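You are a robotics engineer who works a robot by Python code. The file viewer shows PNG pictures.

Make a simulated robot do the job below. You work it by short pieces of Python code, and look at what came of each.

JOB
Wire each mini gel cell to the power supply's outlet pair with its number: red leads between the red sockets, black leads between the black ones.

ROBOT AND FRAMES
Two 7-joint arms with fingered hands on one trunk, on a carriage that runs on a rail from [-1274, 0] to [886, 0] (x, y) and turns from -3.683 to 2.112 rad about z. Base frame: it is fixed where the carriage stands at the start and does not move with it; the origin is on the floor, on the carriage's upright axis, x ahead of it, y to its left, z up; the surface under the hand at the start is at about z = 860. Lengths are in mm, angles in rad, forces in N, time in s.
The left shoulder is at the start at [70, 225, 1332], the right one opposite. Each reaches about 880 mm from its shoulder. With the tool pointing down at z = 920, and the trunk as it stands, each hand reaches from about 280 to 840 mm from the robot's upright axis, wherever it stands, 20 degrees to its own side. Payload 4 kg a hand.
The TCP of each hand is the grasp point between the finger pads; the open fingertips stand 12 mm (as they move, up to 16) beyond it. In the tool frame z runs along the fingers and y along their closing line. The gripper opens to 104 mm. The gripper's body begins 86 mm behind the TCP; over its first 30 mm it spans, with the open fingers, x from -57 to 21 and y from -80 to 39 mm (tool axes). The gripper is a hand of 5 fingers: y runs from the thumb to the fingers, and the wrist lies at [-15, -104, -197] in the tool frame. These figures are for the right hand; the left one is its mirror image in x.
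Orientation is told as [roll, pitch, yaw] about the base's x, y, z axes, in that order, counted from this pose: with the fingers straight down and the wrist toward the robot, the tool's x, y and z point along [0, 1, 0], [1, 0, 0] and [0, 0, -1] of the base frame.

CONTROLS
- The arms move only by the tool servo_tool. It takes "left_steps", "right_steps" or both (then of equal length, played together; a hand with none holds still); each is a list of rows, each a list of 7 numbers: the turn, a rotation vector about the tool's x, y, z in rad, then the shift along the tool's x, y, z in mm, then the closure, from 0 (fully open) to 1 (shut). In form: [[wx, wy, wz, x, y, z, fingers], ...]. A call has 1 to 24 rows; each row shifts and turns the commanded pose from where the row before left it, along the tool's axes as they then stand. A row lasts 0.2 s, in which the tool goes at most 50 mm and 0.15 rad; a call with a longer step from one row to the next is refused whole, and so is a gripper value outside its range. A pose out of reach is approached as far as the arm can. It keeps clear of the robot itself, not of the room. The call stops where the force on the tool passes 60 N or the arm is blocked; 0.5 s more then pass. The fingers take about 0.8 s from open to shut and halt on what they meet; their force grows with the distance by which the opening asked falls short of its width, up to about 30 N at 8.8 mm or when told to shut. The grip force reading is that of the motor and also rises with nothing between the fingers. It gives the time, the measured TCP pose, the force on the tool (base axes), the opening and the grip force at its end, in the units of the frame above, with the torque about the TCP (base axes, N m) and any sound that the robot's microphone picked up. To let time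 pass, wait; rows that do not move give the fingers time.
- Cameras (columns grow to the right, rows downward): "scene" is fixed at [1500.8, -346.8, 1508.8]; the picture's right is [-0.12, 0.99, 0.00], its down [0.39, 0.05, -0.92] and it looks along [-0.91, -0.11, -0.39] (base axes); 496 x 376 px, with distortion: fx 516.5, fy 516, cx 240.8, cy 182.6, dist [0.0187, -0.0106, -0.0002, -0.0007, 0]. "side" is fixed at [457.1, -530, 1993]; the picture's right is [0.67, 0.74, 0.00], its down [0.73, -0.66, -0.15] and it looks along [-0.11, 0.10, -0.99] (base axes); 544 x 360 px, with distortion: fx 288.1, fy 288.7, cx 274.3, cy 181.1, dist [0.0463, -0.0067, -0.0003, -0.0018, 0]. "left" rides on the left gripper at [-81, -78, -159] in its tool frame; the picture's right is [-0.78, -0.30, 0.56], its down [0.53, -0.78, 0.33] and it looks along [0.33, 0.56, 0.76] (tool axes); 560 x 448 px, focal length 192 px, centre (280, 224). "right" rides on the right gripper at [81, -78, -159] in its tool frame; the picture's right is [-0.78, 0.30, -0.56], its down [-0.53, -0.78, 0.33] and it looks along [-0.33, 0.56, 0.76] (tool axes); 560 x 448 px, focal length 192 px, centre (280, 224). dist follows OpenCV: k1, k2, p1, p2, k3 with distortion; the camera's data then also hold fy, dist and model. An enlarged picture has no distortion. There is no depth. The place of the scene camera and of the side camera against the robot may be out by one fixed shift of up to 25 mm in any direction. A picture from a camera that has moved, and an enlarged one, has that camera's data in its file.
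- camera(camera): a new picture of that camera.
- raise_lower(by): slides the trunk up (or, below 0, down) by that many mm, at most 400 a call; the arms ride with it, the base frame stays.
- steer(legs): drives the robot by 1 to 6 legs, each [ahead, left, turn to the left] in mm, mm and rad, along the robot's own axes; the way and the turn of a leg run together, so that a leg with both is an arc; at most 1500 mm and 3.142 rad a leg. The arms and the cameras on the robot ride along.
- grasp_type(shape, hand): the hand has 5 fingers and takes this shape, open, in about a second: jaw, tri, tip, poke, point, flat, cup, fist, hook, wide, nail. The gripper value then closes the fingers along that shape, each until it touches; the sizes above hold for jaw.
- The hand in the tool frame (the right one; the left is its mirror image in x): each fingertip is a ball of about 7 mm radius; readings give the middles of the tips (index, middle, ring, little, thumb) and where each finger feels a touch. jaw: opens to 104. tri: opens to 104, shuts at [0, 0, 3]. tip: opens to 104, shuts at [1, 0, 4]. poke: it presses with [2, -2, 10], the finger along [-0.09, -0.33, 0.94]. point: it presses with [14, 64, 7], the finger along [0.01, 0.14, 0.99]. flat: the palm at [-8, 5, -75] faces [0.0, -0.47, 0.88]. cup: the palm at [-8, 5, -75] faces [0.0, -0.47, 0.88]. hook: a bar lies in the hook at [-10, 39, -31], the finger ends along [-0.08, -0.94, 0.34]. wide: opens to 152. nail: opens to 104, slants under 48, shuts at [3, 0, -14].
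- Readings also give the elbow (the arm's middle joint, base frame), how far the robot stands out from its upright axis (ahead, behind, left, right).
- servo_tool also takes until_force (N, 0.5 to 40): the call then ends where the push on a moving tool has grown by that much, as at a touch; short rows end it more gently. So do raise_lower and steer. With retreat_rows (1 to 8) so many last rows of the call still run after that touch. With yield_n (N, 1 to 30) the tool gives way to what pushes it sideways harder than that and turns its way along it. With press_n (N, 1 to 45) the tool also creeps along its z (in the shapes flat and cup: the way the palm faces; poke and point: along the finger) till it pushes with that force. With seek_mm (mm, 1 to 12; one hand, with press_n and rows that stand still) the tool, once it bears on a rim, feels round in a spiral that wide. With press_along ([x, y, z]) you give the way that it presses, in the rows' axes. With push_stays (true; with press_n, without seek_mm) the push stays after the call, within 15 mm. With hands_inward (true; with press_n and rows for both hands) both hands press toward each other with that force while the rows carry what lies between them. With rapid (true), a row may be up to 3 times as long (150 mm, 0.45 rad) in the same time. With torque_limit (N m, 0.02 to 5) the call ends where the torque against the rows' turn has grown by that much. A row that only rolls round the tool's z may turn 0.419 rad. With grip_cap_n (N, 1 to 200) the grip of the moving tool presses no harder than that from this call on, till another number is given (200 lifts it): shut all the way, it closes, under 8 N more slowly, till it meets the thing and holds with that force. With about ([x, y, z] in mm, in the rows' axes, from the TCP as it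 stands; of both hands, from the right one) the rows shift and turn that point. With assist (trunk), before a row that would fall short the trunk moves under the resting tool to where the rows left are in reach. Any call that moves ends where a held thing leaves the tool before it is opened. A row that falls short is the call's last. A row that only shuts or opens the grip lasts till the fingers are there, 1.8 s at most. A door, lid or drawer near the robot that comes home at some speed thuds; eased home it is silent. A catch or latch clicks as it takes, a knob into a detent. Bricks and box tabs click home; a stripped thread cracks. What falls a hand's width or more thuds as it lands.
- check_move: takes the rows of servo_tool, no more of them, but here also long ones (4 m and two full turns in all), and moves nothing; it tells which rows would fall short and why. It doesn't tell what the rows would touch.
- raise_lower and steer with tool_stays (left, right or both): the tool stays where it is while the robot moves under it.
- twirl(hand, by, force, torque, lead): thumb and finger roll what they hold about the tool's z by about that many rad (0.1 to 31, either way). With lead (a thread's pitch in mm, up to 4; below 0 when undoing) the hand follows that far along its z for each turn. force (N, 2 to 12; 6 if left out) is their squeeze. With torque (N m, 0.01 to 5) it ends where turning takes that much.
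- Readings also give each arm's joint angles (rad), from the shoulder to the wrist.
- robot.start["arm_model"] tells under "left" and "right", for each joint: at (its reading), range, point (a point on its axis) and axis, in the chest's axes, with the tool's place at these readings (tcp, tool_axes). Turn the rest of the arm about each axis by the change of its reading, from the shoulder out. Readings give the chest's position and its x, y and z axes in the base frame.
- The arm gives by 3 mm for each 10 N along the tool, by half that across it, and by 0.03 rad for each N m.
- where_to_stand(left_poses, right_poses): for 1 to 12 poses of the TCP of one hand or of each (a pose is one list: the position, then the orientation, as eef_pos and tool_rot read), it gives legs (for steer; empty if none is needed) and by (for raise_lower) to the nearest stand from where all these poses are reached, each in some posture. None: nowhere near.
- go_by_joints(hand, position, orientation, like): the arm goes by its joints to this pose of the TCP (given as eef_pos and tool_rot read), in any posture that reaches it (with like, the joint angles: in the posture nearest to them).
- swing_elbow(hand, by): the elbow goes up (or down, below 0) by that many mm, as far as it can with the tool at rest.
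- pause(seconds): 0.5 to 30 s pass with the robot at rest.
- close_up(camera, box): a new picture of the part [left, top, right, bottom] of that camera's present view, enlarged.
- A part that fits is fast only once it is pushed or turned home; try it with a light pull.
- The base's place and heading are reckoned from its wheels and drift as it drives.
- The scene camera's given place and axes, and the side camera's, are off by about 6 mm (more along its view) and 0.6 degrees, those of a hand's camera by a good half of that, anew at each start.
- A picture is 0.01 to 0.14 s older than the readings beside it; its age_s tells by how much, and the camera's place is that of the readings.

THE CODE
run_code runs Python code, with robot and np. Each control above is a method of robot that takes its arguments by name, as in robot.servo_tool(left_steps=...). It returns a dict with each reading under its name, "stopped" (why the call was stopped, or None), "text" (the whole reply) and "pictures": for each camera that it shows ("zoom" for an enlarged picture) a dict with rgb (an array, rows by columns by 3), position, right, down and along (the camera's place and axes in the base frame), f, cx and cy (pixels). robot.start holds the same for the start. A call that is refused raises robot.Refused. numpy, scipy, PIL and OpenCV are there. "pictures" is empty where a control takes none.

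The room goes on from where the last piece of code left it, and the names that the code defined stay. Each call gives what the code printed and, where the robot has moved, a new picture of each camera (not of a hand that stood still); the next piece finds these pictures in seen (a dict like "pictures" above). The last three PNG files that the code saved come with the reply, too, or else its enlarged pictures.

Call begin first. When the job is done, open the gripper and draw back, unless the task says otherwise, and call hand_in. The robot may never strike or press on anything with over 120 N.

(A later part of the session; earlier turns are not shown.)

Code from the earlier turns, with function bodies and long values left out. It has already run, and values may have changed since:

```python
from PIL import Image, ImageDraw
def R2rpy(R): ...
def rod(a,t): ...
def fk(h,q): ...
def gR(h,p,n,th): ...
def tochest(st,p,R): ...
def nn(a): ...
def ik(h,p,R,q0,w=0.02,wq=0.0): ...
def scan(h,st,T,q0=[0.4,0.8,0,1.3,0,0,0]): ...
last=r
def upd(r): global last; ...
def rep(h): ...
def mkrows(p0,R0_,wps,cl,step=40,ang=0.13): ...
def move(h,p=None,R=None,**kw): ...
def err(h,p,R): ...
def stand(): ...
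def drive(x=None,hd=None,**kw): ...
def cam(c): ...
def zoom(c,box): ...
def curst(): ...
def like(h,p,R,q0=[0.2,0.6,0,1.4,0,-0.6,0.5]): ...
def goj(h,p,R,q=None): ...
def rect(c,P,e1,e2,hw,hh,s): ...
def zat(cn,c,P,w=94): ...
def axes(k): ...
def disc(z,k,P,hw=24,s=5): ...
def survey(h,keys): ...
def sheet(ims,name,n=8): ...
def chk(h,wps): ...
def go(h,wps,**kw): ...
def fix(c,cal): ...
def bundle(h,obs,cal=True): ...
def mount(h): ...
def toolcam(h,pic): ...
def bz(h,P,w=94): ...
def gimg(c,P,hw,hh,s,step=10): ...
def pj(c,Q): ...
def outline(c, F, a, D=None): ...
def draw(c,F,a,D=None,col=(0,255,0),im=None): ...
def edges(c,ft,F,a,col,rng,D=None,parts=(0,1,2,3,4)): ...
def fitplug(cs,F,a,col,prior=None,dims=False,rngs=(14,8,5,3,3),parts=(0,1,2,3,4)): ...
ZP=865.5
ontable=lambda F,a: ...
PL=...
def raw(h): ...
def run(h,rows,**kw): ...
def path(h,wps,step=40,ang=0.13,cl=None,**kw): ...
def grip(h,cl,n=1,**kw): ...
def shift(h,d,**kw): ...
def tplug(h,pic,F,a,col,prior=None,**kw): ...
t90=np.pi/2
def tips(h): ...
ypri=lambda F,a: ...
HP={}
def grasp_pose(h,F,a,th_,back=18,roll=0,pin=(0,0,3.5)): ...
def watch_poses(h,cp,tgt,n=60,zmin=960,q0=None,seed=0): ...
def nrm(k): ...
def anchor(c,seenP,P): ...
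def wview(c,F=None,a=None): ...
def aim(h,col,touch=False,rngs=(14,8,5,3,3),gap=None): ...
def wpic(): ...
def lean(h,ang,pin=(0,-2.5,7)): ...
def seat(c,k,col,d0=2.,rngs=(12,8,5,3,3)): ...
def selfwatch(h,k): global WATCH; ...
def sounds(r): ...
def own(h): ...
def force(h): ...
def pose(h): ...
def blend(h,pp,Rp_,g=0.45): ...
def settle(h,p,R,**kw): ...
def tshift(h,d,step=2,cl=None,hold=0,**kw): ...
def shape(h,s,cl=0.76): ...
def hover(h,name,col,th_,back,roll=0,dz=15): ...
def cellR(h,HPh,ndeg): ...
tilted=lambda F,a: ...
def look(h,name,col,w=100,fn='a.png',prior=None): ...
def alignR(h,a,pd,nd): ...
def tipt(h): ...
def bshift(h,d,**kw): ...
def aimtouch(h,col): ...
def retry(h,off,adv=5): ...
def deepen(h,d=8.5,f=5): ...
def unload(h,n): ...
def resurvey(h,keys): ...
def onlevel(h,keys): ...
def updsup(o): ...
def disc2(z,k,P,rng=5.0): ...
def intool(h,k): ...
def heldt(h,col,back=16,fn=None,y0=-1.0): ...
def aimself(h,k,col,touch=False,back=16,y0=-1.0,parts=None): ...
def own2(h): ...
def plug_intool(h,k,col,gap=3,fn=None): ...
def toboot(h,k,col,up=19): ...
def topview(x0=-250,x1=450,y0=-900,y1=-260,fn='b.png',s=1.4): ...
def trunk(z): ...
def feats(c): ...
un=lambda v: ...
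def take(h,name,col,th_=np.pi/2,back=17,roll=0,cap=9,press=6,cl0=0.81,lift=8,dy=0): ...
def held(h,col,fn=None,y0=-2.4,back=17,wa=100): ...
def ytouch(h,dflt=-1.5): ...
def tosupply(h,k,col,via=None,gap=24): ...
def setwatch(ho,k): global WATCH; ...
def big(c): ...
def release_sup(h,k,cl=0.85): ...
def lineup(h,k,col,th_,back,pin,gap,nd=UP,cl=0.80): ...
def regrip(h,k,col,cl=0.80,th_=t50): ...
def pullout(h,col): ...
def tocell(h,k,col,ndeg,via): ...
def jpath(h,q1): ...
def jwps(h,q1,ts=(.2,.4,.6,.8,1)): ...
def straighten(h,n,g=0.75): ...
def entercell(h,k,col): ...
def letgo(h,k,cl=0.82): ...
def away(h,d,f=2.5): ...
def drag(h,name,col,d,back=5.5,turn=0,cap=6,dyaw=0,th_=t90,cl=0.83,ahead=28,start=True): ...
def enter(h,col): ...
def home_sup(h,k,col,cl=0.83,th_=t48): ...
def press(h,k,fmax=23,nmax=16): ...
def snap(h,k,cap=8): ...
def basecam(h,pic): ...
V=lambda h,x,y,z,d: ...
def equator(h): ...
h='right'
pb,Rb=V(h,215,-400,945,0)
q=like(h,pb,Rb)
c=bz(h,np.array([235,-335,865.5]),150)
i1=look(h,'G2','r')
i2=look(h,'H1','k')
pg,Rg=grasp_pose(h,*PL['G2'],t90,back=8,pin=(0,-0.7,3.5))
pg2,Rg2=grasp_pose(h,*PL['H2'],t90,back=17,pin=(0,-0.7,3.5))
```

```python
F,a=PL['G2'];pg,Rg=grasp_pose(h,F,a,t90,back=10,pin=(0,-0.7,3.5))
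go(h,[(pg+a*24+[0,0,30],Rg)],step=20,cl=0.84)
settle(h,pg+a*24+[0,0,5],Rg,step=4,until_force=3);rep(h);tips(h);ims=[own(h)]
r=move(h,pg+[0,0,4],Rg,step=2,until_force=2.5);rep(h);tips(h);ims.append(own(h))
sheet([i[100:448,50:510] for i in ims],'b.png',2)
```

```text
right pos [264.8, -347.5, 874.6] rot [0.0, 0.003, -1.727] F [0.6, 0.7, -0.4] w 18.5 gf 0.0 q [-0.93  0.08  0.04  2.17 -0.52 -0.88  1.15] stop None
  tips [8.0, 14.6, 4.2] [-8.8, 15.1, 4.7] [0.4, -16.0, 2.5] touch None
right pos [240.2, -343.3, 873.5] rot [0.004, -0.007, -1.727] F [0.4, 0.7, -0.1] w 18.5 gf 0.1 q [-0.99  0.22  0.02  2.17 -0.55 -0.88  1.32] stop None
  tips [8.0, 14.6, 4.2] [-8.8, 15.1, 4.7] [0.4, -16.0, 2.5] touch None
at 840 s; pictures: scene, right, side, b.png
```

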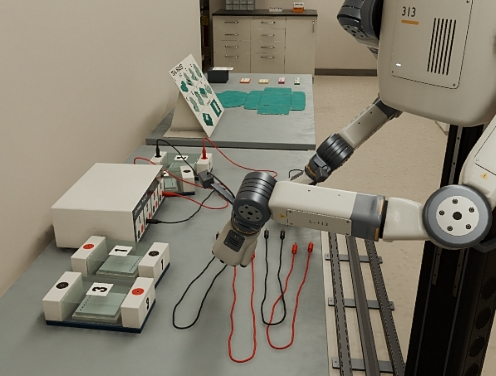

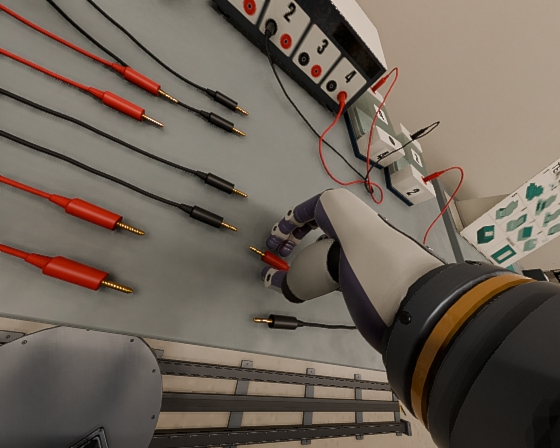

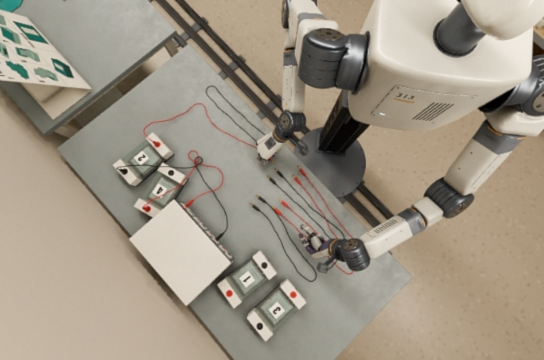

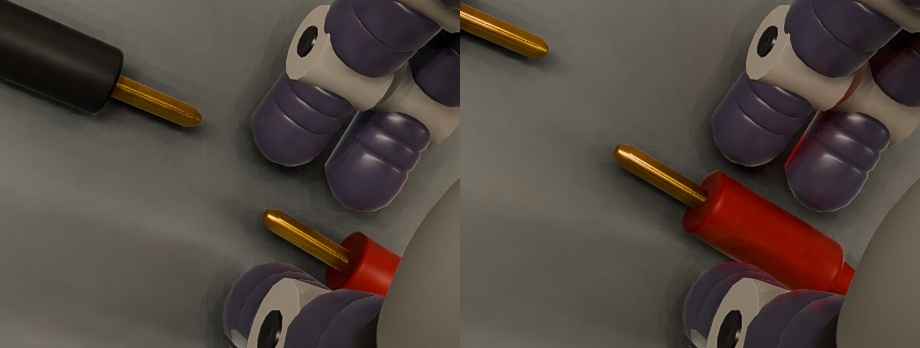

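```python
r=bshift(h,[0,0,-4],step=1,until_force=2.5);rep(h);tips(h)
grip(h,1.0,5,grip_cap_n=6);rep(h);tips(h);ims=[own(h)]
p,R=pose(h);r=move(h,p+[-2,-38,1.5],R,step=5,until_force=5);rep(h);tips(h);ims.append(own(h))
grip(h,0.82,3);bshift(h,[0,0,16],step=4);ims.append(own(h))
sheet([i[100:448,50:510] for i in ims],'b.png',3)
PL['G2']=(F+[-2,-38,0],a);look(h,'G2','r')
```

```text
right pos [240.5, -342.7, 872.8] rot [0.002, -0.005, -1.727] F [0.2, 0.0, 0.6] w 18.4 gf 0.1 q [-0.99  0.22  0.01  2.16 -0.55 -0.88  1.32] stop stopped in row 4 (right hand): the force on the tool changed by as much as was asked; the commanded pose now lies on the row's line, as far along as the tool got
  tips [8.0, 14.6, 4.2] [-8.8, 15.1, 4.7] [0.4, -16.0, 2.5] touch None
right pos [240.5, -342.6, 872.9] rot [0.002, -0.007, -1.727] F [0.08, -0.05, 1.1] w 8.3 gf 5.6 q [-0.99  0.22  0.01  2.16 -0.55 -0.88  1.32] stop None
  tips [8.3, 9.9, 3.7] [-8.1, 9.8, 4.0] [0.7, -11.7, 3.5] touch [[8.9, 5.1, 3.7], [-8.4, 5.8, 4.5], None, None, [0.9, -6.2, 5.2]]
right pos [238.9, -382.8, 873.9] rot [0.004, -0.005, -1.737] F [-0.4, -0.1, -1.2] w 7.3 gf 5.7 q [-0.91  0.28  0.06  2.15 -0.43 -0.93  1.28] stop None
  tips [8.3, 9.9, 3.7] [-8.1, 9.8, 4.0] [0.7, -11.7, 3.5] touch [[9.2, 4.7, 5.5], [-8.6, 4.9, 3.7], None, None, [-0.1, -5.9, 5.9]]
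G2 [ 247.4  -384.48  865.5 ] [ 98.8  -15.46  -0.14] (70, 0.2232537973933665)
at 848 s; pictures: scene, right, side, b.png, a.png
```

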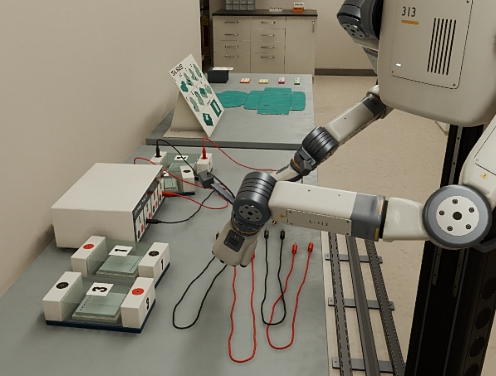

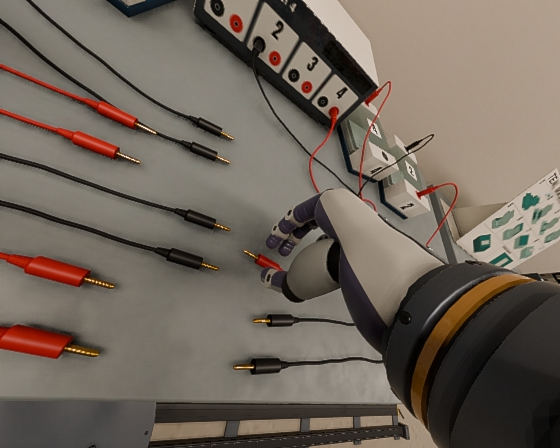

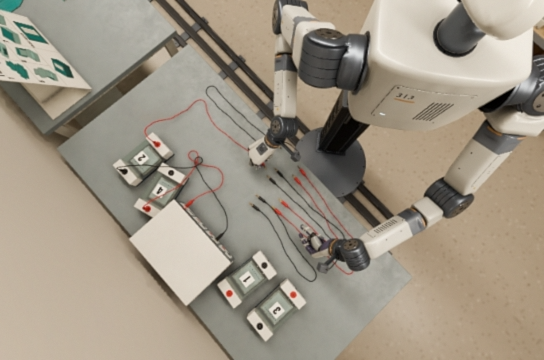

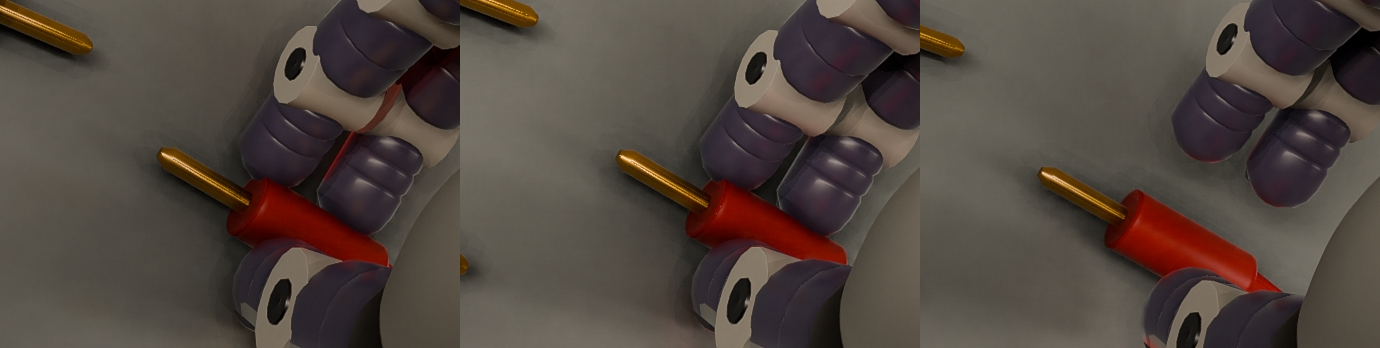

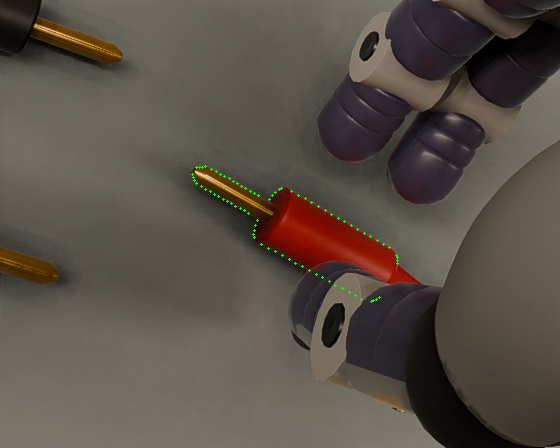

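```python
take(h,'G2','r',cap=10,press=7,roll=0.7,back=17.5,lift=8)
topview(fn='c.png')
```

```text
STOPPED stopped in row 11 (right hand): the force on the tool changed by as much as was asked; the commanded pose now lies on the row's line, as far along as the tool got
right pos [229.4, -382.1, 871.9] rot [-0.001, 0.012, -1.728] F [0.9, 0.4, -0.3] w 19.7 gf 0.0 q [-0.93  0.32  0.07  2.14 -0.39 -0.92  1.28] stop stopped in row 11 (right hand): the force on the tool changed by as much as was asked; the commanded pose now lies on the row's line, as far along as the tool got
  tips [9.2, 16.6, 3.6] [-9.4, 17.9, 3.9] [0.2, -18.2, 2.4] touch None
  tips [9.2, 16.6, 3.6] [-9.4, 17.9, 3.9] [0.2, -18.2, 2.4] touch [[8.9, 16.3, 11.8], [-12.5, 14.6, 11.8], None, None, [2.9, -21.1, 12.4]]
right pos [231.1, -381.6, 871.4] rot [0.0, 0.013, -1.728] F [0.07, 2.0, 7.96] w 6.0 gf 10.2 q [-0.93  0.32  0.07  2.14 -0.38 -0.92  1.28] stop None
  tips [8.8, 9.0, 3.7] [-8.7, 8.7, 3.9] [0.3, -13.7, 2.3] touch [[8.2, 6.0, 5.9], [-7.2, 4.1, 5.1], None, None, [0.8, -9.9, 6.3]]
right pos [230.9, -381.3, 877.4] rot [-0.002, 0.013, -1.728] F [-0.5, -0.2, -0.1] w 5.3 gf 10.3 q [-0.93  0.32  0.07  2.16 -0.38 -0.93  1.27] stop None
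  tips [7.7, 9.4, 3.9] [-8.9, 8.1, 4.2] [0.3, -13.7, 2.3] touch [[9.3, 4.3, 5.4], [-8.5, 3.6, 5.0], None, None, [-0.5, -6.7, 4.2]]
held F [17.33 -1.46  4.6 ] a [99.87  4.7   1.91] tip [35.31 -0.61  4.94] (66, 0.21708191579686215)
at 855 s; pictures: scene, right, side, b.png, c.png
```

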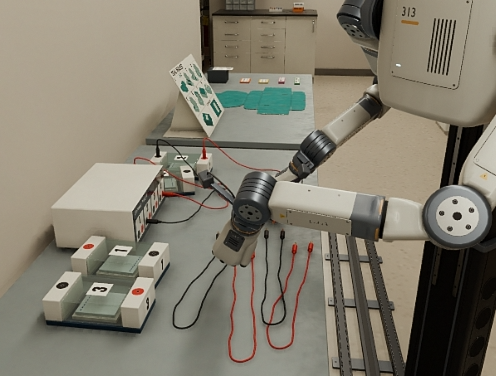

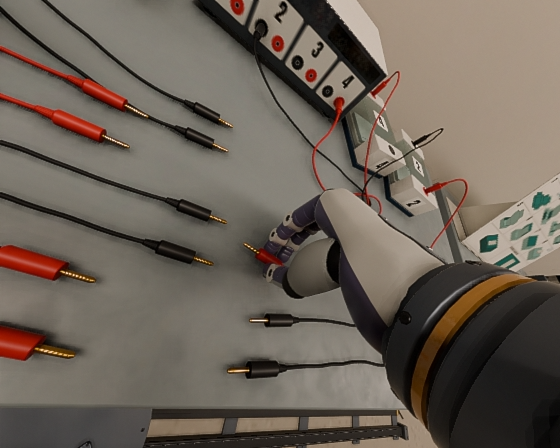

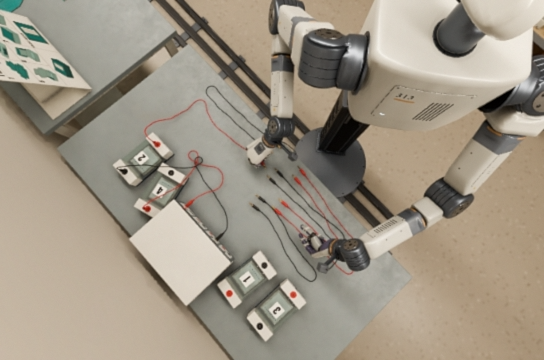

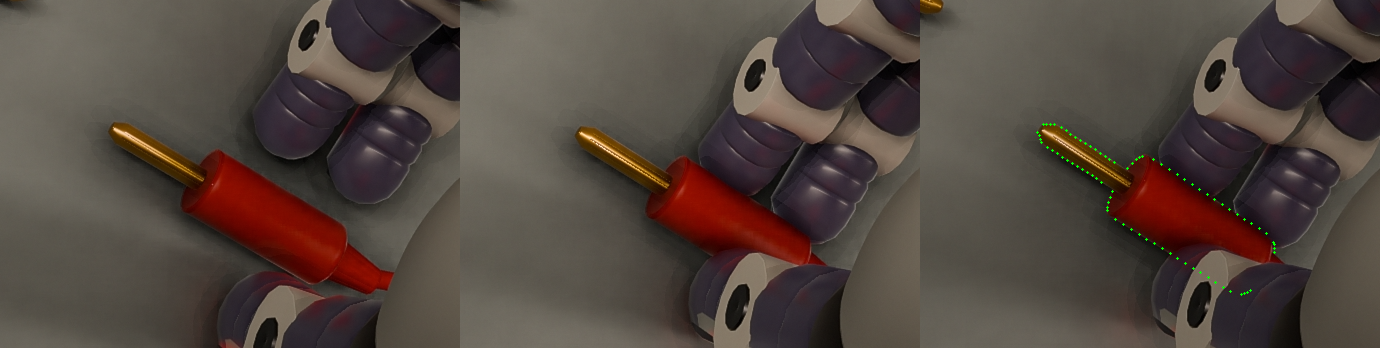

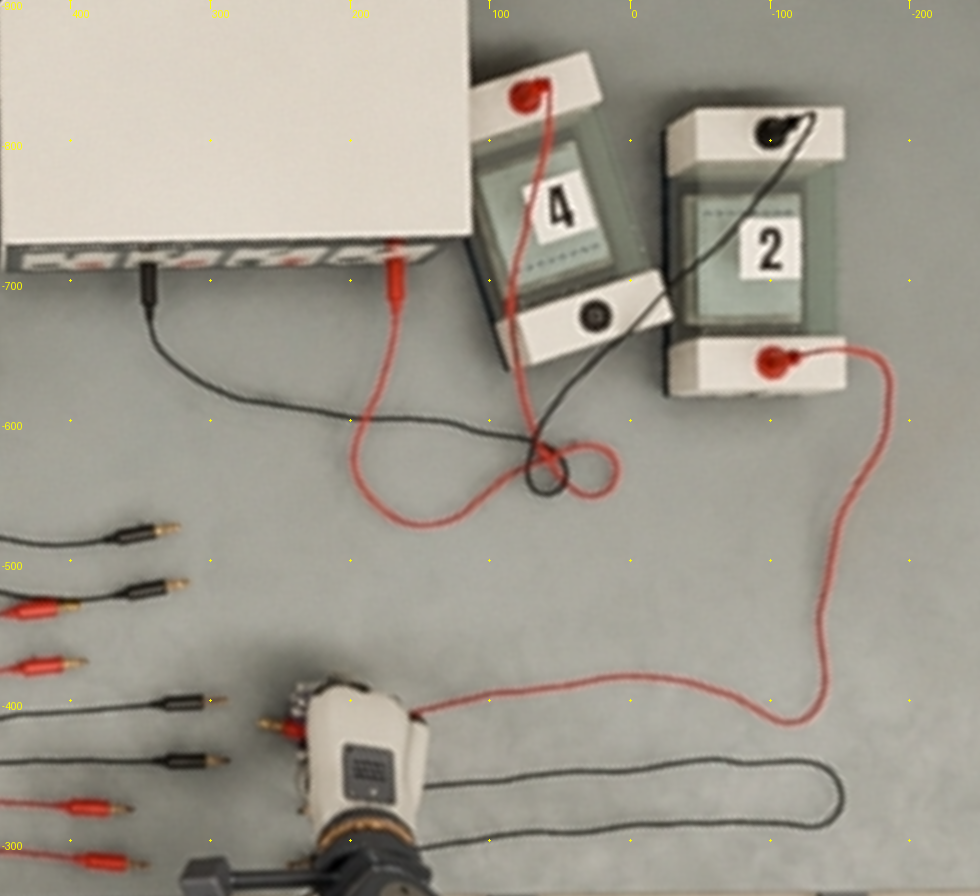

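```python
setwatch('left','s2r');print(WATCH['c']['position'])
im=tosupply(h,'s2r','r',via=[V(h,300,-420,912,-20),V(h,375,-520,912,-35),V(h,350,-575,912,-70)],gap=26)
sheet([im[:448,56:504],wview(wpic())],'a.png',2)
```

```text
disc off [6.16 0.   4.26] 9.77 90
[ 624.5  -494.29 1133.23]
right pos [313.6, -645.9, 902.0] rot [0.004, 0.0, -3.112] F [0.0, 1.3, -0.8] w 5.0 gf 10.3 q [ 0.32  0.17  0.23  1.28 -0.53 -1.84  1.84] stop None
  tips [9.0, 8.1, 3.5] [-7.9, 8.2, 3.7] [-1.3, -12.7, 3.5] touch [[8.4, 3.7, 4.5], [-8.3, 4.2, 4.2], None, None, [-1.2, -7.1, 4.9]]
held F [16.77 -0.79  6.92] a [99.81  4.31  4.47] tip [34.74 -0.01  7.73] (66, 0.3005260276659064)
at 862 s; pictures: scene, right, side, w.png, a.png
```

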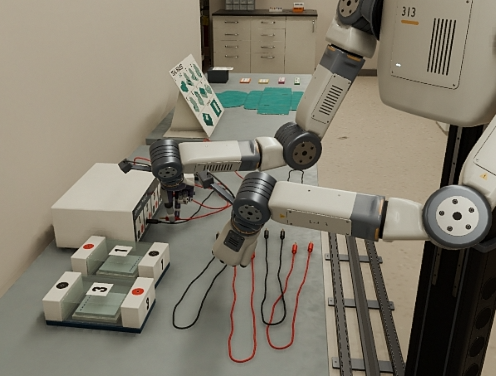

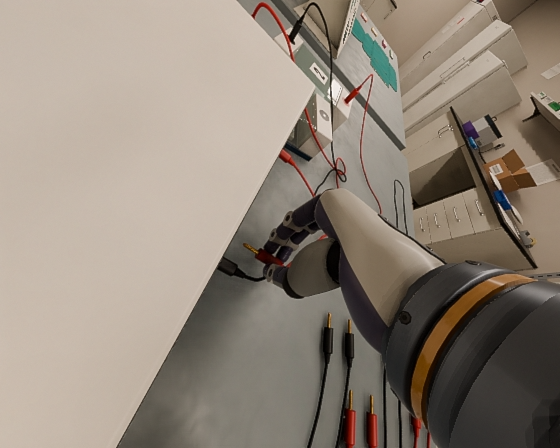

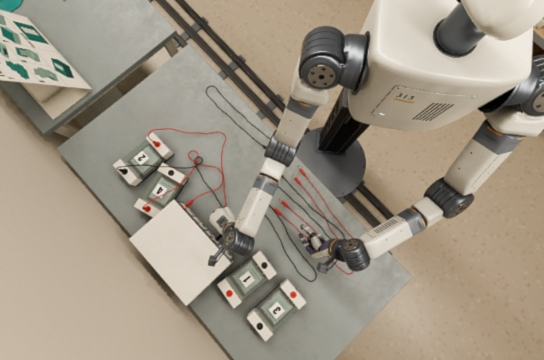

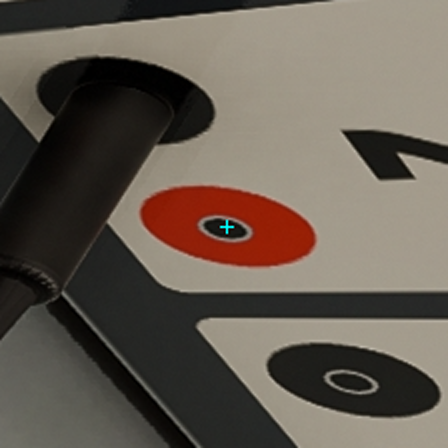

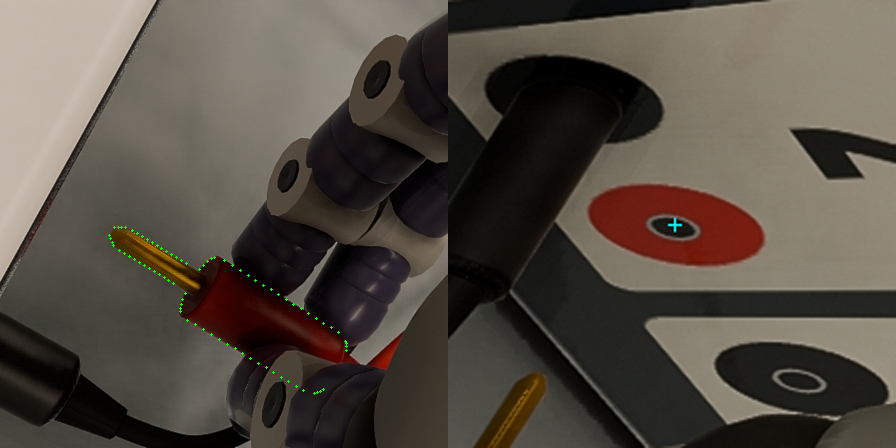

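```python
dep,off=enter(h,'r');tips(h)
```

```text
tip-socket [ 1.53 25.29 -3.7 ] kin [-0.05 26.77 -4.  ] a [  1.39 -99.98   1.3 ] (35, 0.3683759146825761)
tip-socket [-0.74  5.85 -0.82] kin [-1.74  6.07 -1.12] a [  -0.26 -100.      0.62] (34, 0.23281191209807717)
tip-socket [-0.27  5.72 -0.23] kin [-1.77  5.94 -0.58] a [   0.1  -100.      0.32] (33, 0.22187434016759305)
right pos [311.5, -677.8, 906.7] rot [0.004, 0.0, -3.112] F [-0.6, 0.7, -0.1] w 5.0 gf 9.9 q [ 0.41  0.21  0.23  1.15 -0.53 -1.79  1.84] stop stopped in row 14 (right hand): the force on the tool changed by as much as was asked; the commanded pose now lies on the row's line, as far along as the tool got
tip depth by reading 5.7
  tips [9.0, 8.1, 3.5] [-7.9, 8.2, 3.7] [-1.3, -12.7, 3.5] touch [[8.9, 3.8, 4.9], [-7.6, 4.9, 5.0], None, None, [-0.9, -6.4, 4.9]]
at 867 s; pictures: scene, right, side, a.png
```

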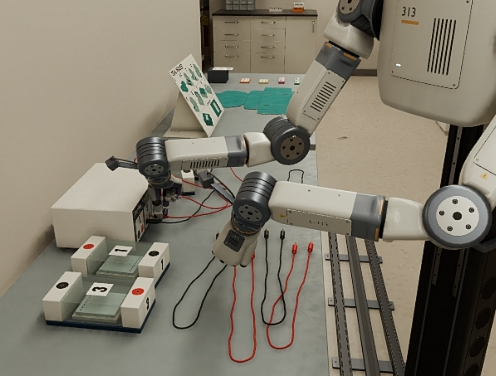

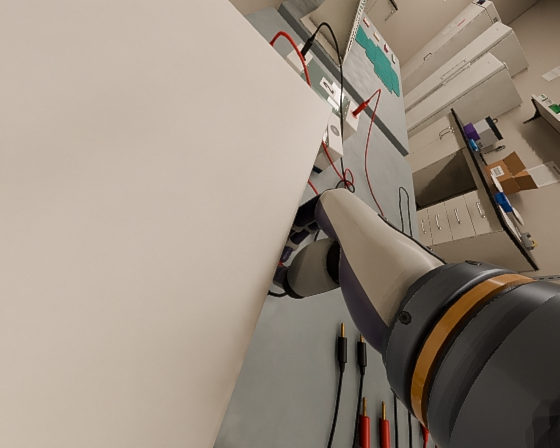

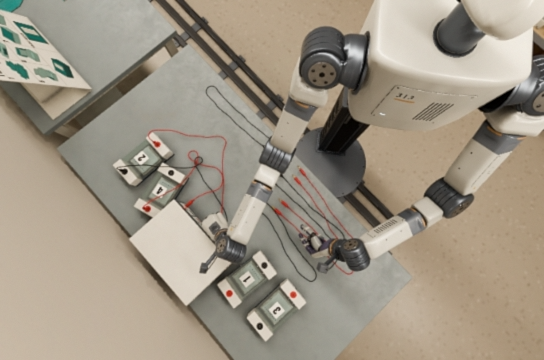

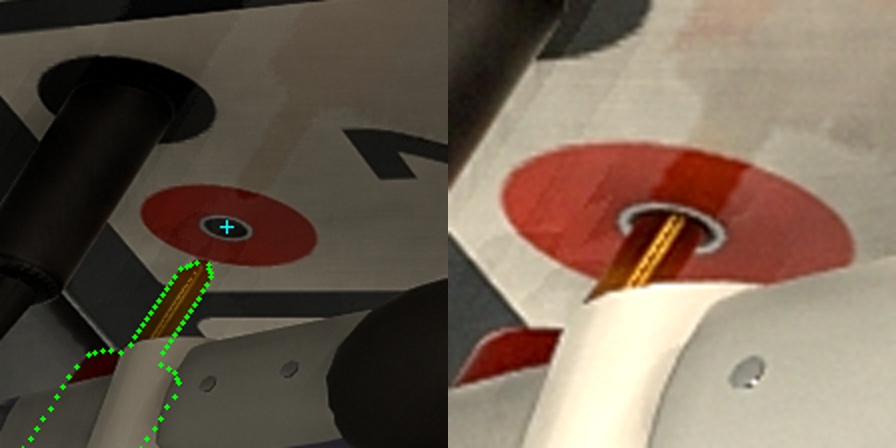

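```python
deepen(h,5,4);release_sup(h,'s2r',cl=0.86)
ok=home_sup(h,'s2r','r',cl=0.85);print(ok)
```

```text
right pos [313.4, -680.9, 906.1] rot [0.004, 0.0, -3.112] F [-0.43, 2.9, 0.7] w 3.7 gf 9.9 q [ 0.43  0.21  0.23  1.12 -0.53 -1.78  1.84] stop None
  tips [9.0, 8.1, 3.5] [-9.0, 9.2, 4.6] [-1.4, -12.0, 2.9] touch [[8.9, 4.2, 5.2], [-9.1, 3.8, 5.4], None, None, [-0.7, -7.1, 4.7]]
right pos [313.4, -680.9, 906.1] rot [0.006, 0.0, -3.112] F [-0.13, 0.28, -0.11] w 12.1 gf 0.0 q [ 0.42  0.21  0.23  1.13 -0.53 -1.79  1.84] stop None
socket in tool [24.52 -1.62 43.87] kin [24.25 -1.23 43.27] r 10.09 84
plug in tool F [17.95 -1.68 38.  ] a(base) [  -0.52 -100.      0.17] (44, 0.20268308089923842) gap 8.8
socket in tool [33.37  0.79 33.64] kin [33.96 -0.23 33.24] r 10.14 84
plug in tool F [26.84  0.75 27.76] a(base) [  -0.49 -100.      0.15] (50, 0.24403457122428707) gap 8.8
rest [-0.86  1.64  0.91]
socket in tool [34.12 -1.33 31.98] kin [34.47 -1.77 32.39] r 10.11 84
plug in tool F [27.6  -1.36 26.1 ] a(base) [  -0.55 -100.      0.16] (50, 0.33411129291696307) gap 8.8
rest [-0.07 -0.48 -0.79]
right pos [312.6, -659.8, 900.0] rot [0.74, 0.0, 3.139] F [0.8, 0.3, -0.2] w 15.4 gf 0.1 q [ 0.03  0.21 -0.01  1.47 -0.73 -1.47  2.58] stop None
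right pos [313.7, -659.8, 902.3] rot [0.742, 0.001, 3.14] F [0.5, -0.14, 0.78] w 0.1 gf 7.8 q [ 0.03  0.21 -0.01  1.47 -0.73 -1.48  2.58] stop None
  tips [2.3, 1.3, 3.3] [-8.8, -3.0, -53.3] [-0.8, -5.4, 2.9] touch None
  F [0.36 4.69 1.09] ht 45.6 ([5.4, 0.4, 7.0], None) []
  F [ 0.73 11.02  2.5 ] ht 45.3 ([6.3, 0.9, 8.0], None) []
  F [ 0.45 12.68  1.02] ht 45.1 ([6.3, 0.9, 8.1], None) []
  F [ 0.41 14.82  1.15] ht 45.9 ([5.5, 1.3, 8.3], None) []
  F [ 0.54 17.89  0.91] ht 45.6 ([6.4, 1.1, 7.9], None) []
  F [ 0.28 17.96  1.67] ht 45.5 ([6.4, 2.0, 8.4], None) []
  F [ 0.31 15.47  1.2 ] ht 41.2 ([5.7, -0.7, 7.3], None) []
  F [ 1.08 15.71  1.34] ht 41.0 ([5.9, 0.3, 8.0], None) []
  F [ 0.33 13.42  1.82] ht 37.2 ([5.9, -0.3, 8.5], None) ['heard: snap']
  tips [4.0, -1.3, 3.1] [-8.8, -2.2, -58.7] [-1.5, -5.4, 4.0] touch [[5.9, -0.3, 8.5], None, None, None, None]
SNAP
right pos [315.7, -665.7, 904.2] rot [0.737, 0.001, 3.138] F [0.4, -0.42, 0.49] w 16.3 gf 0.0 q [ 0.05  0.21 -0.01  1.46 -0.73 -1.48  2.56] stop None
  tips [-0.4, 14.3, 3.6] [-9.3, -4.3, -47.0] [0.5, -15.9, 3.7] touch None
right pos [313.4, -647.9, 949.2] rot [0.737, 0.001, 3.138] F [-0.2, -0.2, 0.1] w 16.5 gf 0.1 q [-0.01  0.2   0.01  1.67 -0.73 -1.59  2.46] stop None
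True
at 902 s; pictures: scene, right, side, b.png, a.png
```

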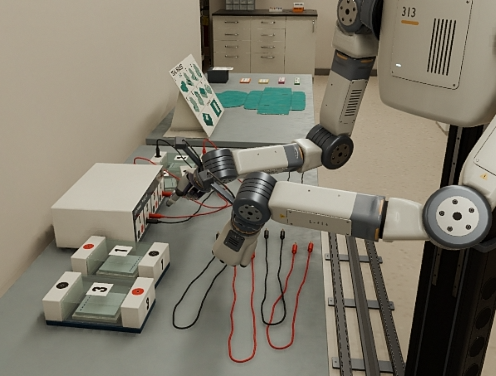

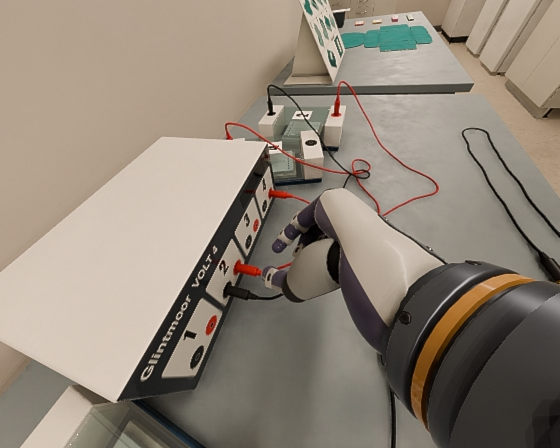

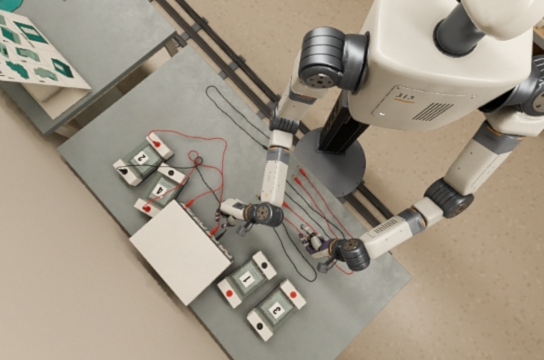

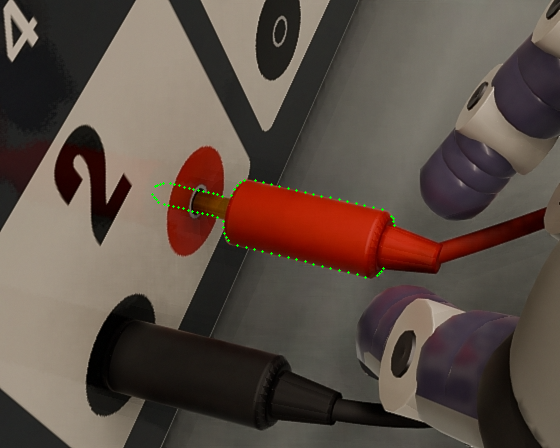

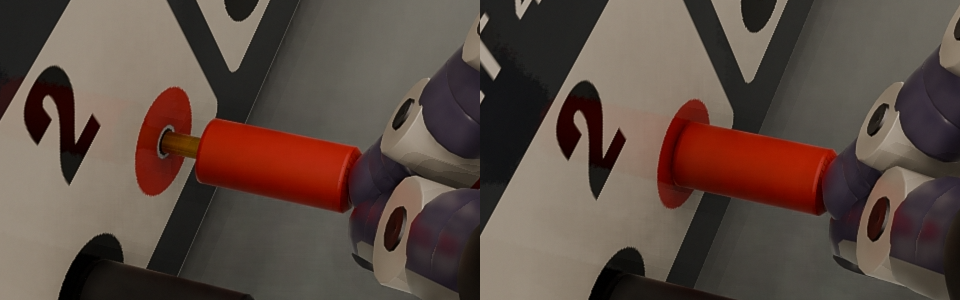

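```python
updsup(onlevel(h,['s1k','s1r','s3k','s3r','s4k']))
pb,Rb=V(h,215,-400,945,0)
go(h,[V(h,290,-560,975,-70),V(h,250,-470,965,-30),(pb,Rb)],step=25,ang=0.1);rep(h)
shape(h,'tri',0.8)
i1=look(h,'H1','k');i2=look(h,'H2','k');sheet([i1,i2],'a.png',2)
for nm in('H1','H2'):
    pg,Rg=grasp_pose(h,*PL[nm],t90,back=17.5,roll=.7,pin=(0,-0.7,3.5))
    print(pg,chk(h,[(pg+[0,0,45],Rg),(pg,Rg)])['text'])
```

```text
['s1k:9.6', 's1r:9.6', 's3k:9.5', 's3r:9.5', 's4k:9.4']
s1k [0.92 0.81 0.  ]
s1r [0.96 0.82 0.  ]
s3k [0.5  1.01 0.  ]
s3r [0.57 0.99 0.  ]
s4k [0.77 1.08 0.  ]
{'s1k': [414.8, -703.7, 901.0], 's1r': [384.9, -704.2, 900.7], 's2k': [345.0, -705.6, 898.9], 's2r': [314.9, -705.9, 899.0], 's3k': [274.7, -706.5, 899.0], 's3r': [244.7, -706.8, 899.1], 's4k': [204.4, -707.4, 899.2], 's4r': [174.3, -707.8, 899.1]}
right pos [213.8, -400.0, 947.0] rot [0.007, 0.005, -1.571] F [0.6, 0.4, 0.2] w 16.5 gf 0.0 q [-1.09  0.46  0.24  2.35 -0.15 -0.9   1.13] stop None
H1 [ 220.63 -325.71  865.5 ] [98.4  17.82  0.07] (58, 0.5910603802344796)
H2 [ 228.05 -286.93  865.5 ] [99.47 10.28  0.04] (81, 0.5982477257759586)
[ 203.55 -329.56  868.99] every row is in reach
right fingertips at the last pose, as now bent (base frame): [[215.0, -346.0, 864.0], [198.0, -348.0, 864.0], [179.0, -328.0, 924.0], [168.0, -329.0, 930.0], [201.0, -314.0, 865.0]]
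[ 210.72 -289.46  868.99] right hand would fall short: row 1 (row 1: the arm would meet the robot's body; short by 10.0 mm and 0.017 rad; another posture of the arm reaches the last pose; with assist the robot looks for a place from which the rows are in reach)
right fingertips at the last pose, as now bent (base frame): [[221.0, -306.0, 864.0], [204.0, -307.0, 864.0], [186.0, -286.0, 924.0], [175.0, -287.0, 930.0], [209.0, -273.0, 865.0]]
at 909 s; pictures: scene, right, side, a.png
```

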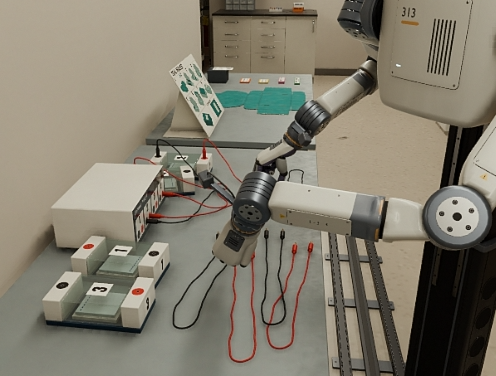

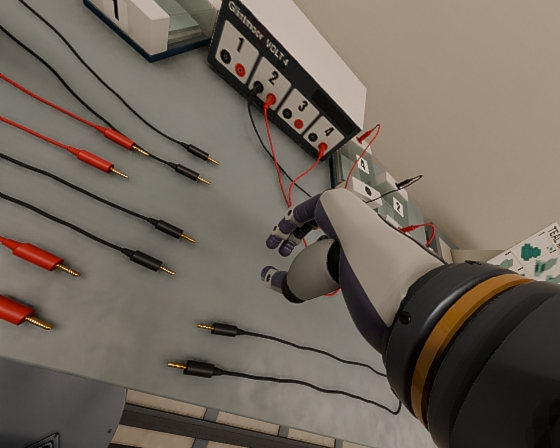

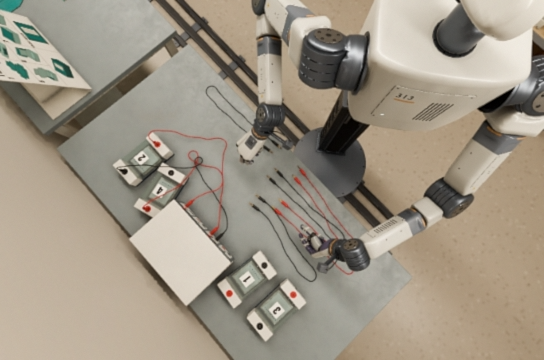

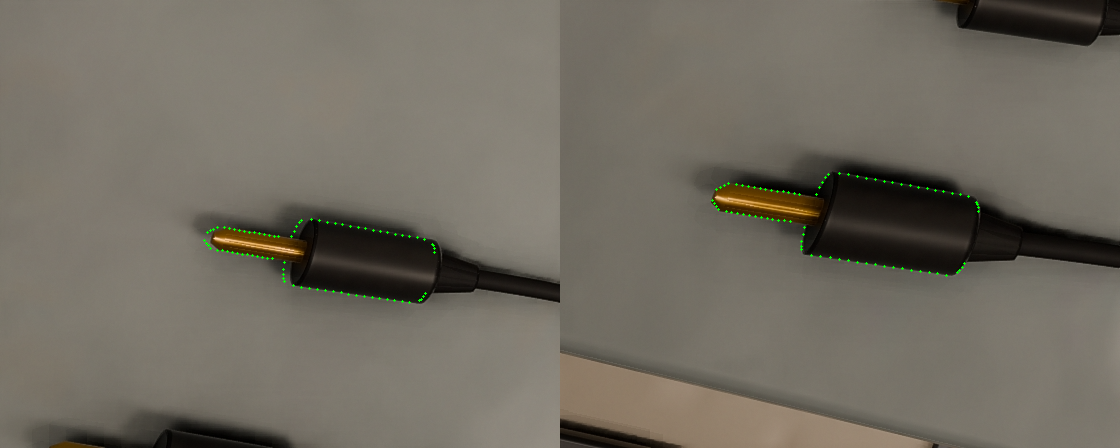

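```python
look(h,'H1','k')
hover(h,'H1','k',t90,17)
take(h,'H1','k',cap=10,press=7,roll=0.7,back=17.5,lift=8)
```

```text
H1 [ 219.35 -326.04  865.5 ] [98.42 17.71  0.04] (82, 0.6095515081994325)
H1 [ 220.41 -326.53  865.5 ] [98.37 17.96 -0.02] (76, 0.7113030650609251)
STOPPED stopped in row 10 (right hand): the force on the tool changed by as much as was asked; the commanded pose now lies on the row's line, as far along as the tool got
right pos [203.6, -330.2, 872.8] rot [-0.001, 0.007, -1.389] F [-0.5, 0.0, 1.4] w 18.6 gf 0.0 q [-1.09  0.02  0.31  2.13  0.05 -0.48  0.41] stop stopped in row 10 (right hand): the force on the tool changed by as much as was asked; the commanded pose now lies on the row's line, as far along as the tool got
  tips [8.2, 17.1, 4.1] [-9.5, 17.1, 3.7] [-0.7, -17.7, 4.0] touch None
  tips [7.6, 16.6, 3.0] [-7.3, 16.8, 3.0] [0.1, -19.1, 2.0] touch [[9.3, 17.9, 10.9], None, None, None, [3.7, -21.4, 12.5]]
right pos [204.5, -331.1, 872.4] rot [-0.003, 0.001, -1.387] F [-1.14, -1.26, 7.05] w 14.2 gf 10.4 q [-1.08  0.02  0.31  2.12  0.04 -0.47  0.41] stop None
  tips [8.7, 12.1, 2.4] [-8.2, 11.9, 2.8] [1.3, -8.8, 1.1] touch [[8.0, 9.5, 6.9], [-8.4, 7.0, 4.1], None, None, [1.1, -3.8, 3.2]]
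right pos [203.0, -331.5, 875.2] rot [0.001, 0.013, -1.387] F [-0.3, 0.2, -0.1] w 13.2 gf 9.8 q [-1.09  0.02  0.31  2.14  0.05 -0.49  0.41] stop None
  tips [8.7, 12.1, 2.4] [-7.9, 11.6, 2.5] [1.3, -8.8, 1.1] touch [[7.6, 6.7, 4.8], [-7.9, 5.9, 3.7], None, None, [0.1, -3.9, 3.1]]
held F [17.31  0.55  3.01] a [94.8  16.43 27.27] tip [34.38  3.51  7.92] (63, 0.38823243018104625)
at 918 s; pictures: scene, right, side, a.png, b.png
```

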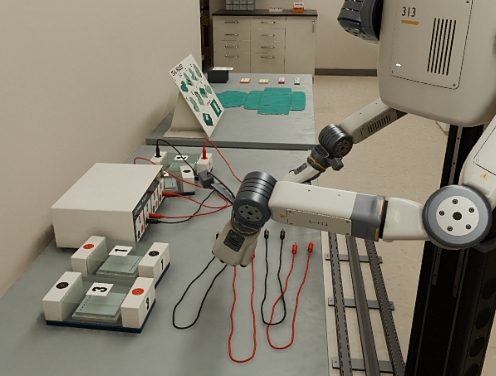

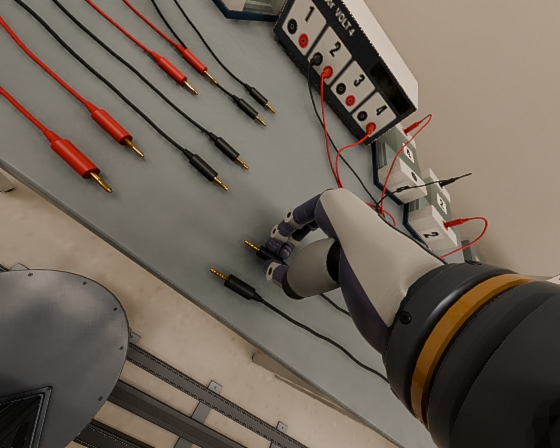

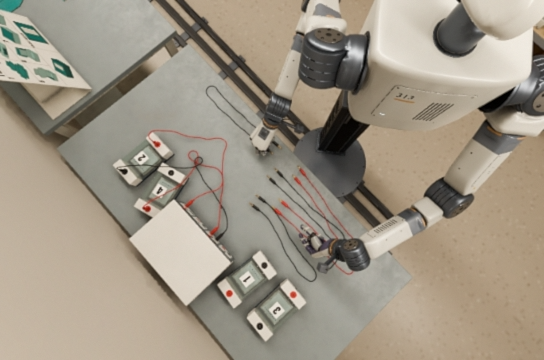

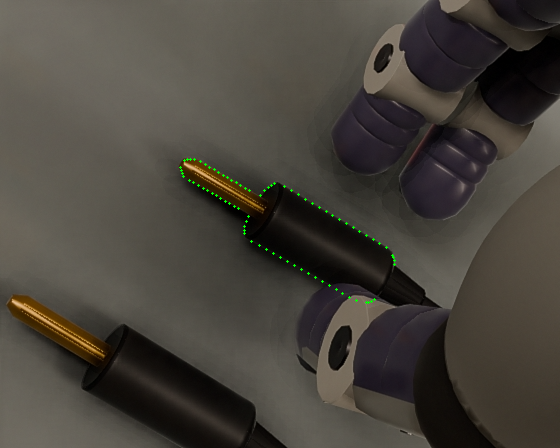

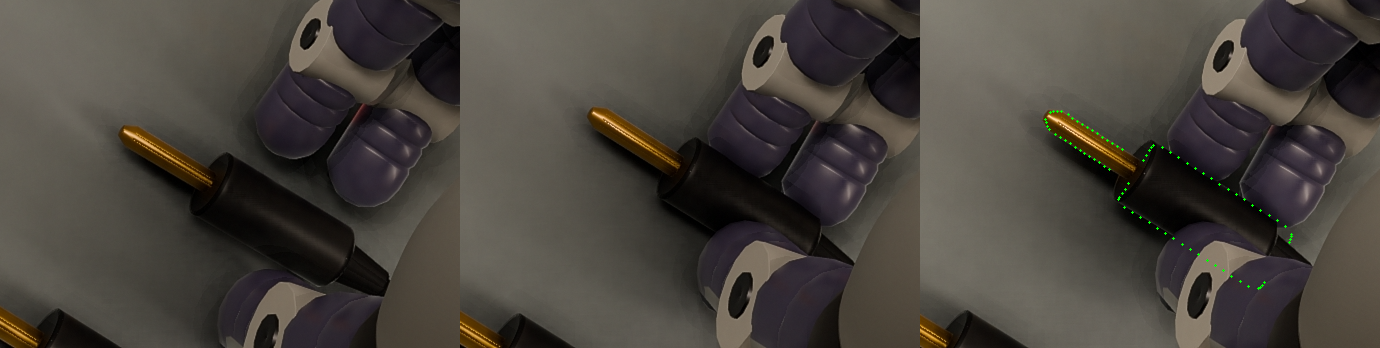

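```python
shift(h,[0,0,10],step=3);rep(h);tips(h)
HP[h]=(np.array([17.5,1.3,5.5]),np.array([1.,0,0]))
im=held(h,'k',y0=ytouch(h),back=17.5);Image.fromarray(im).save('a.png')
topview()
```

```text
right pos [202.7, -330.1, 885.0] rot [0.001, 0.015, -1.387] F [0.5, 0.3, 1.1] w 13.2 gf 10.0 q [-1.11  0.03  0.32  2.17  0.06 -0.5   0.41] stop None
  tips [8.7, 12.1, 2.4] [-7.9, 11.6, 2.5] [1.3, -8.8, 1.1] touch [[7.8, 6.1, 4.1], [-8.3, 5.9, 3.8], None, None, [1.0, -3.9, 2.4]]
held F [16.91  2.25  6.21] a [99.66  5.34  6.33] tip [34.85  3.21  7.35] (65, 0.18579316039453825)
at 919 s; pictures: scene, right, side, a.png, b.png
```

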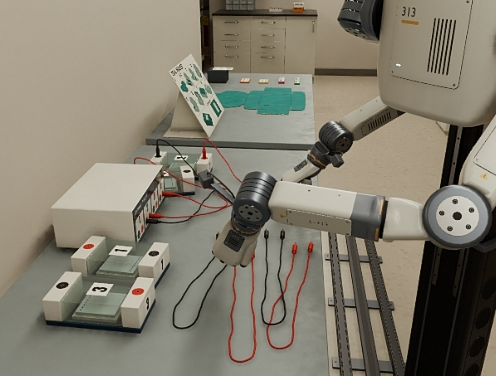

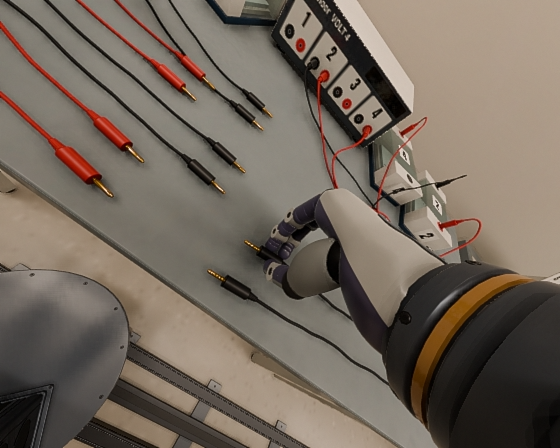

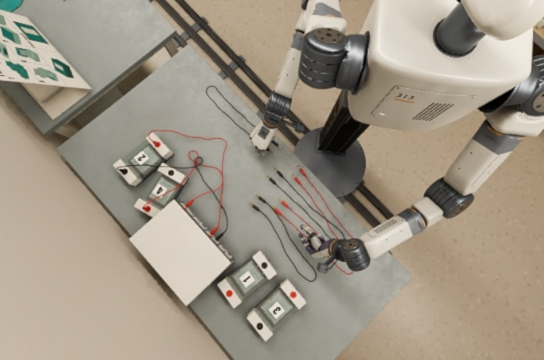

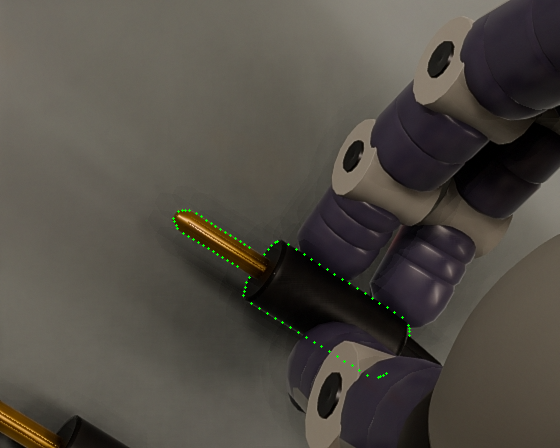

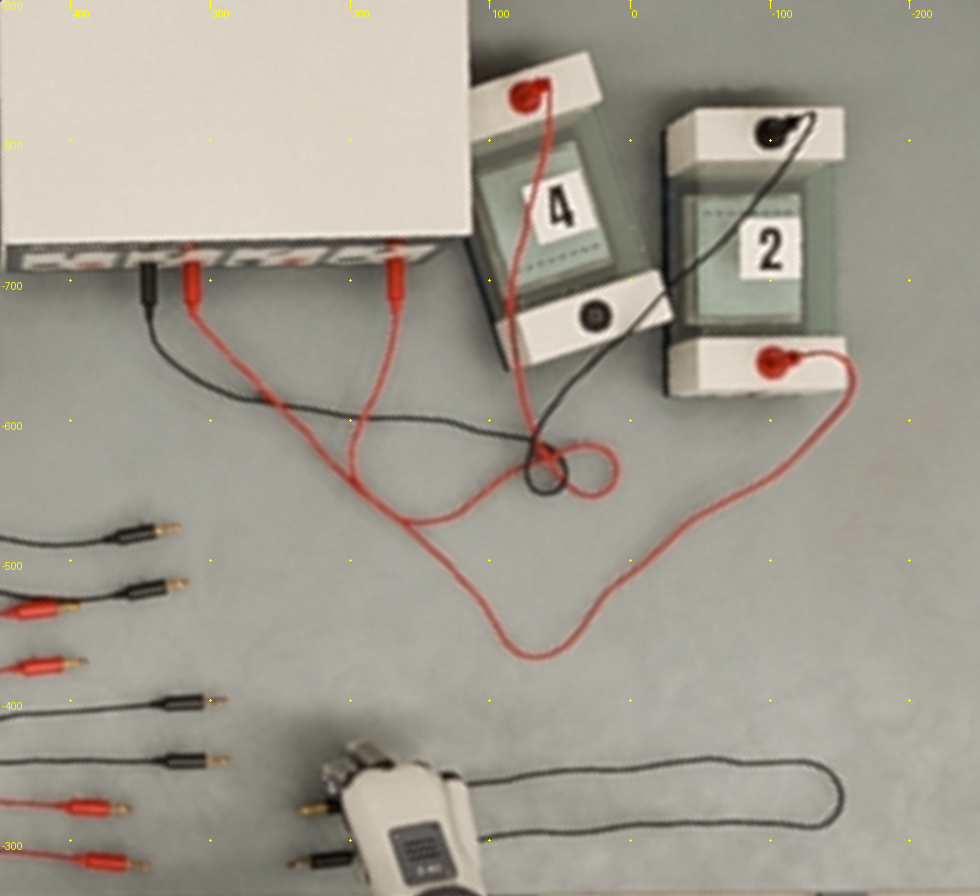

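```python
setwatch('left','s3r')
im=tosupply(h,'s3r','k',via=[V(h,270,-350,912,0),V(h,335,-440,912,-20),V(h,335,-530,912,-40),V(h,275,-575,918,-70)],gap=26)
sheet([im[:448,56:504],wview(wpic())],'a.png',2)
```

```text
disc off [9.45 0.   5.06] 9.61 90
STOPPED stopped in row 8 (right hand): the held thing left the tool; the commanded pose is now the measured one
Traceback (most recent call last):
  File "code129", line 2, in <module>
    im=tosupply(h,'s3r','k',via=[V(h,270,-350,912,0),V(h,335,-440,912,-20),V(h,335,-530,912,-40),V(h,275,-575,918,-70)],gap=26)
  File "code77", line 10, in tosupply
    go(h,wps,step=15,ang=0.1);rep(h);tips(h)
    ~~^^^^^^^^^^^^^^^^^^^^^^^
  File "code12", line 7, in go
    if r['stopped']: raise RuntimeError('stopped')
                     ^^^^^^^^^^^^^^^^^^^^^^^^^^^^^
RuntimeError: stopped
at 927 s; pictures: scene, right, side, w.png
```

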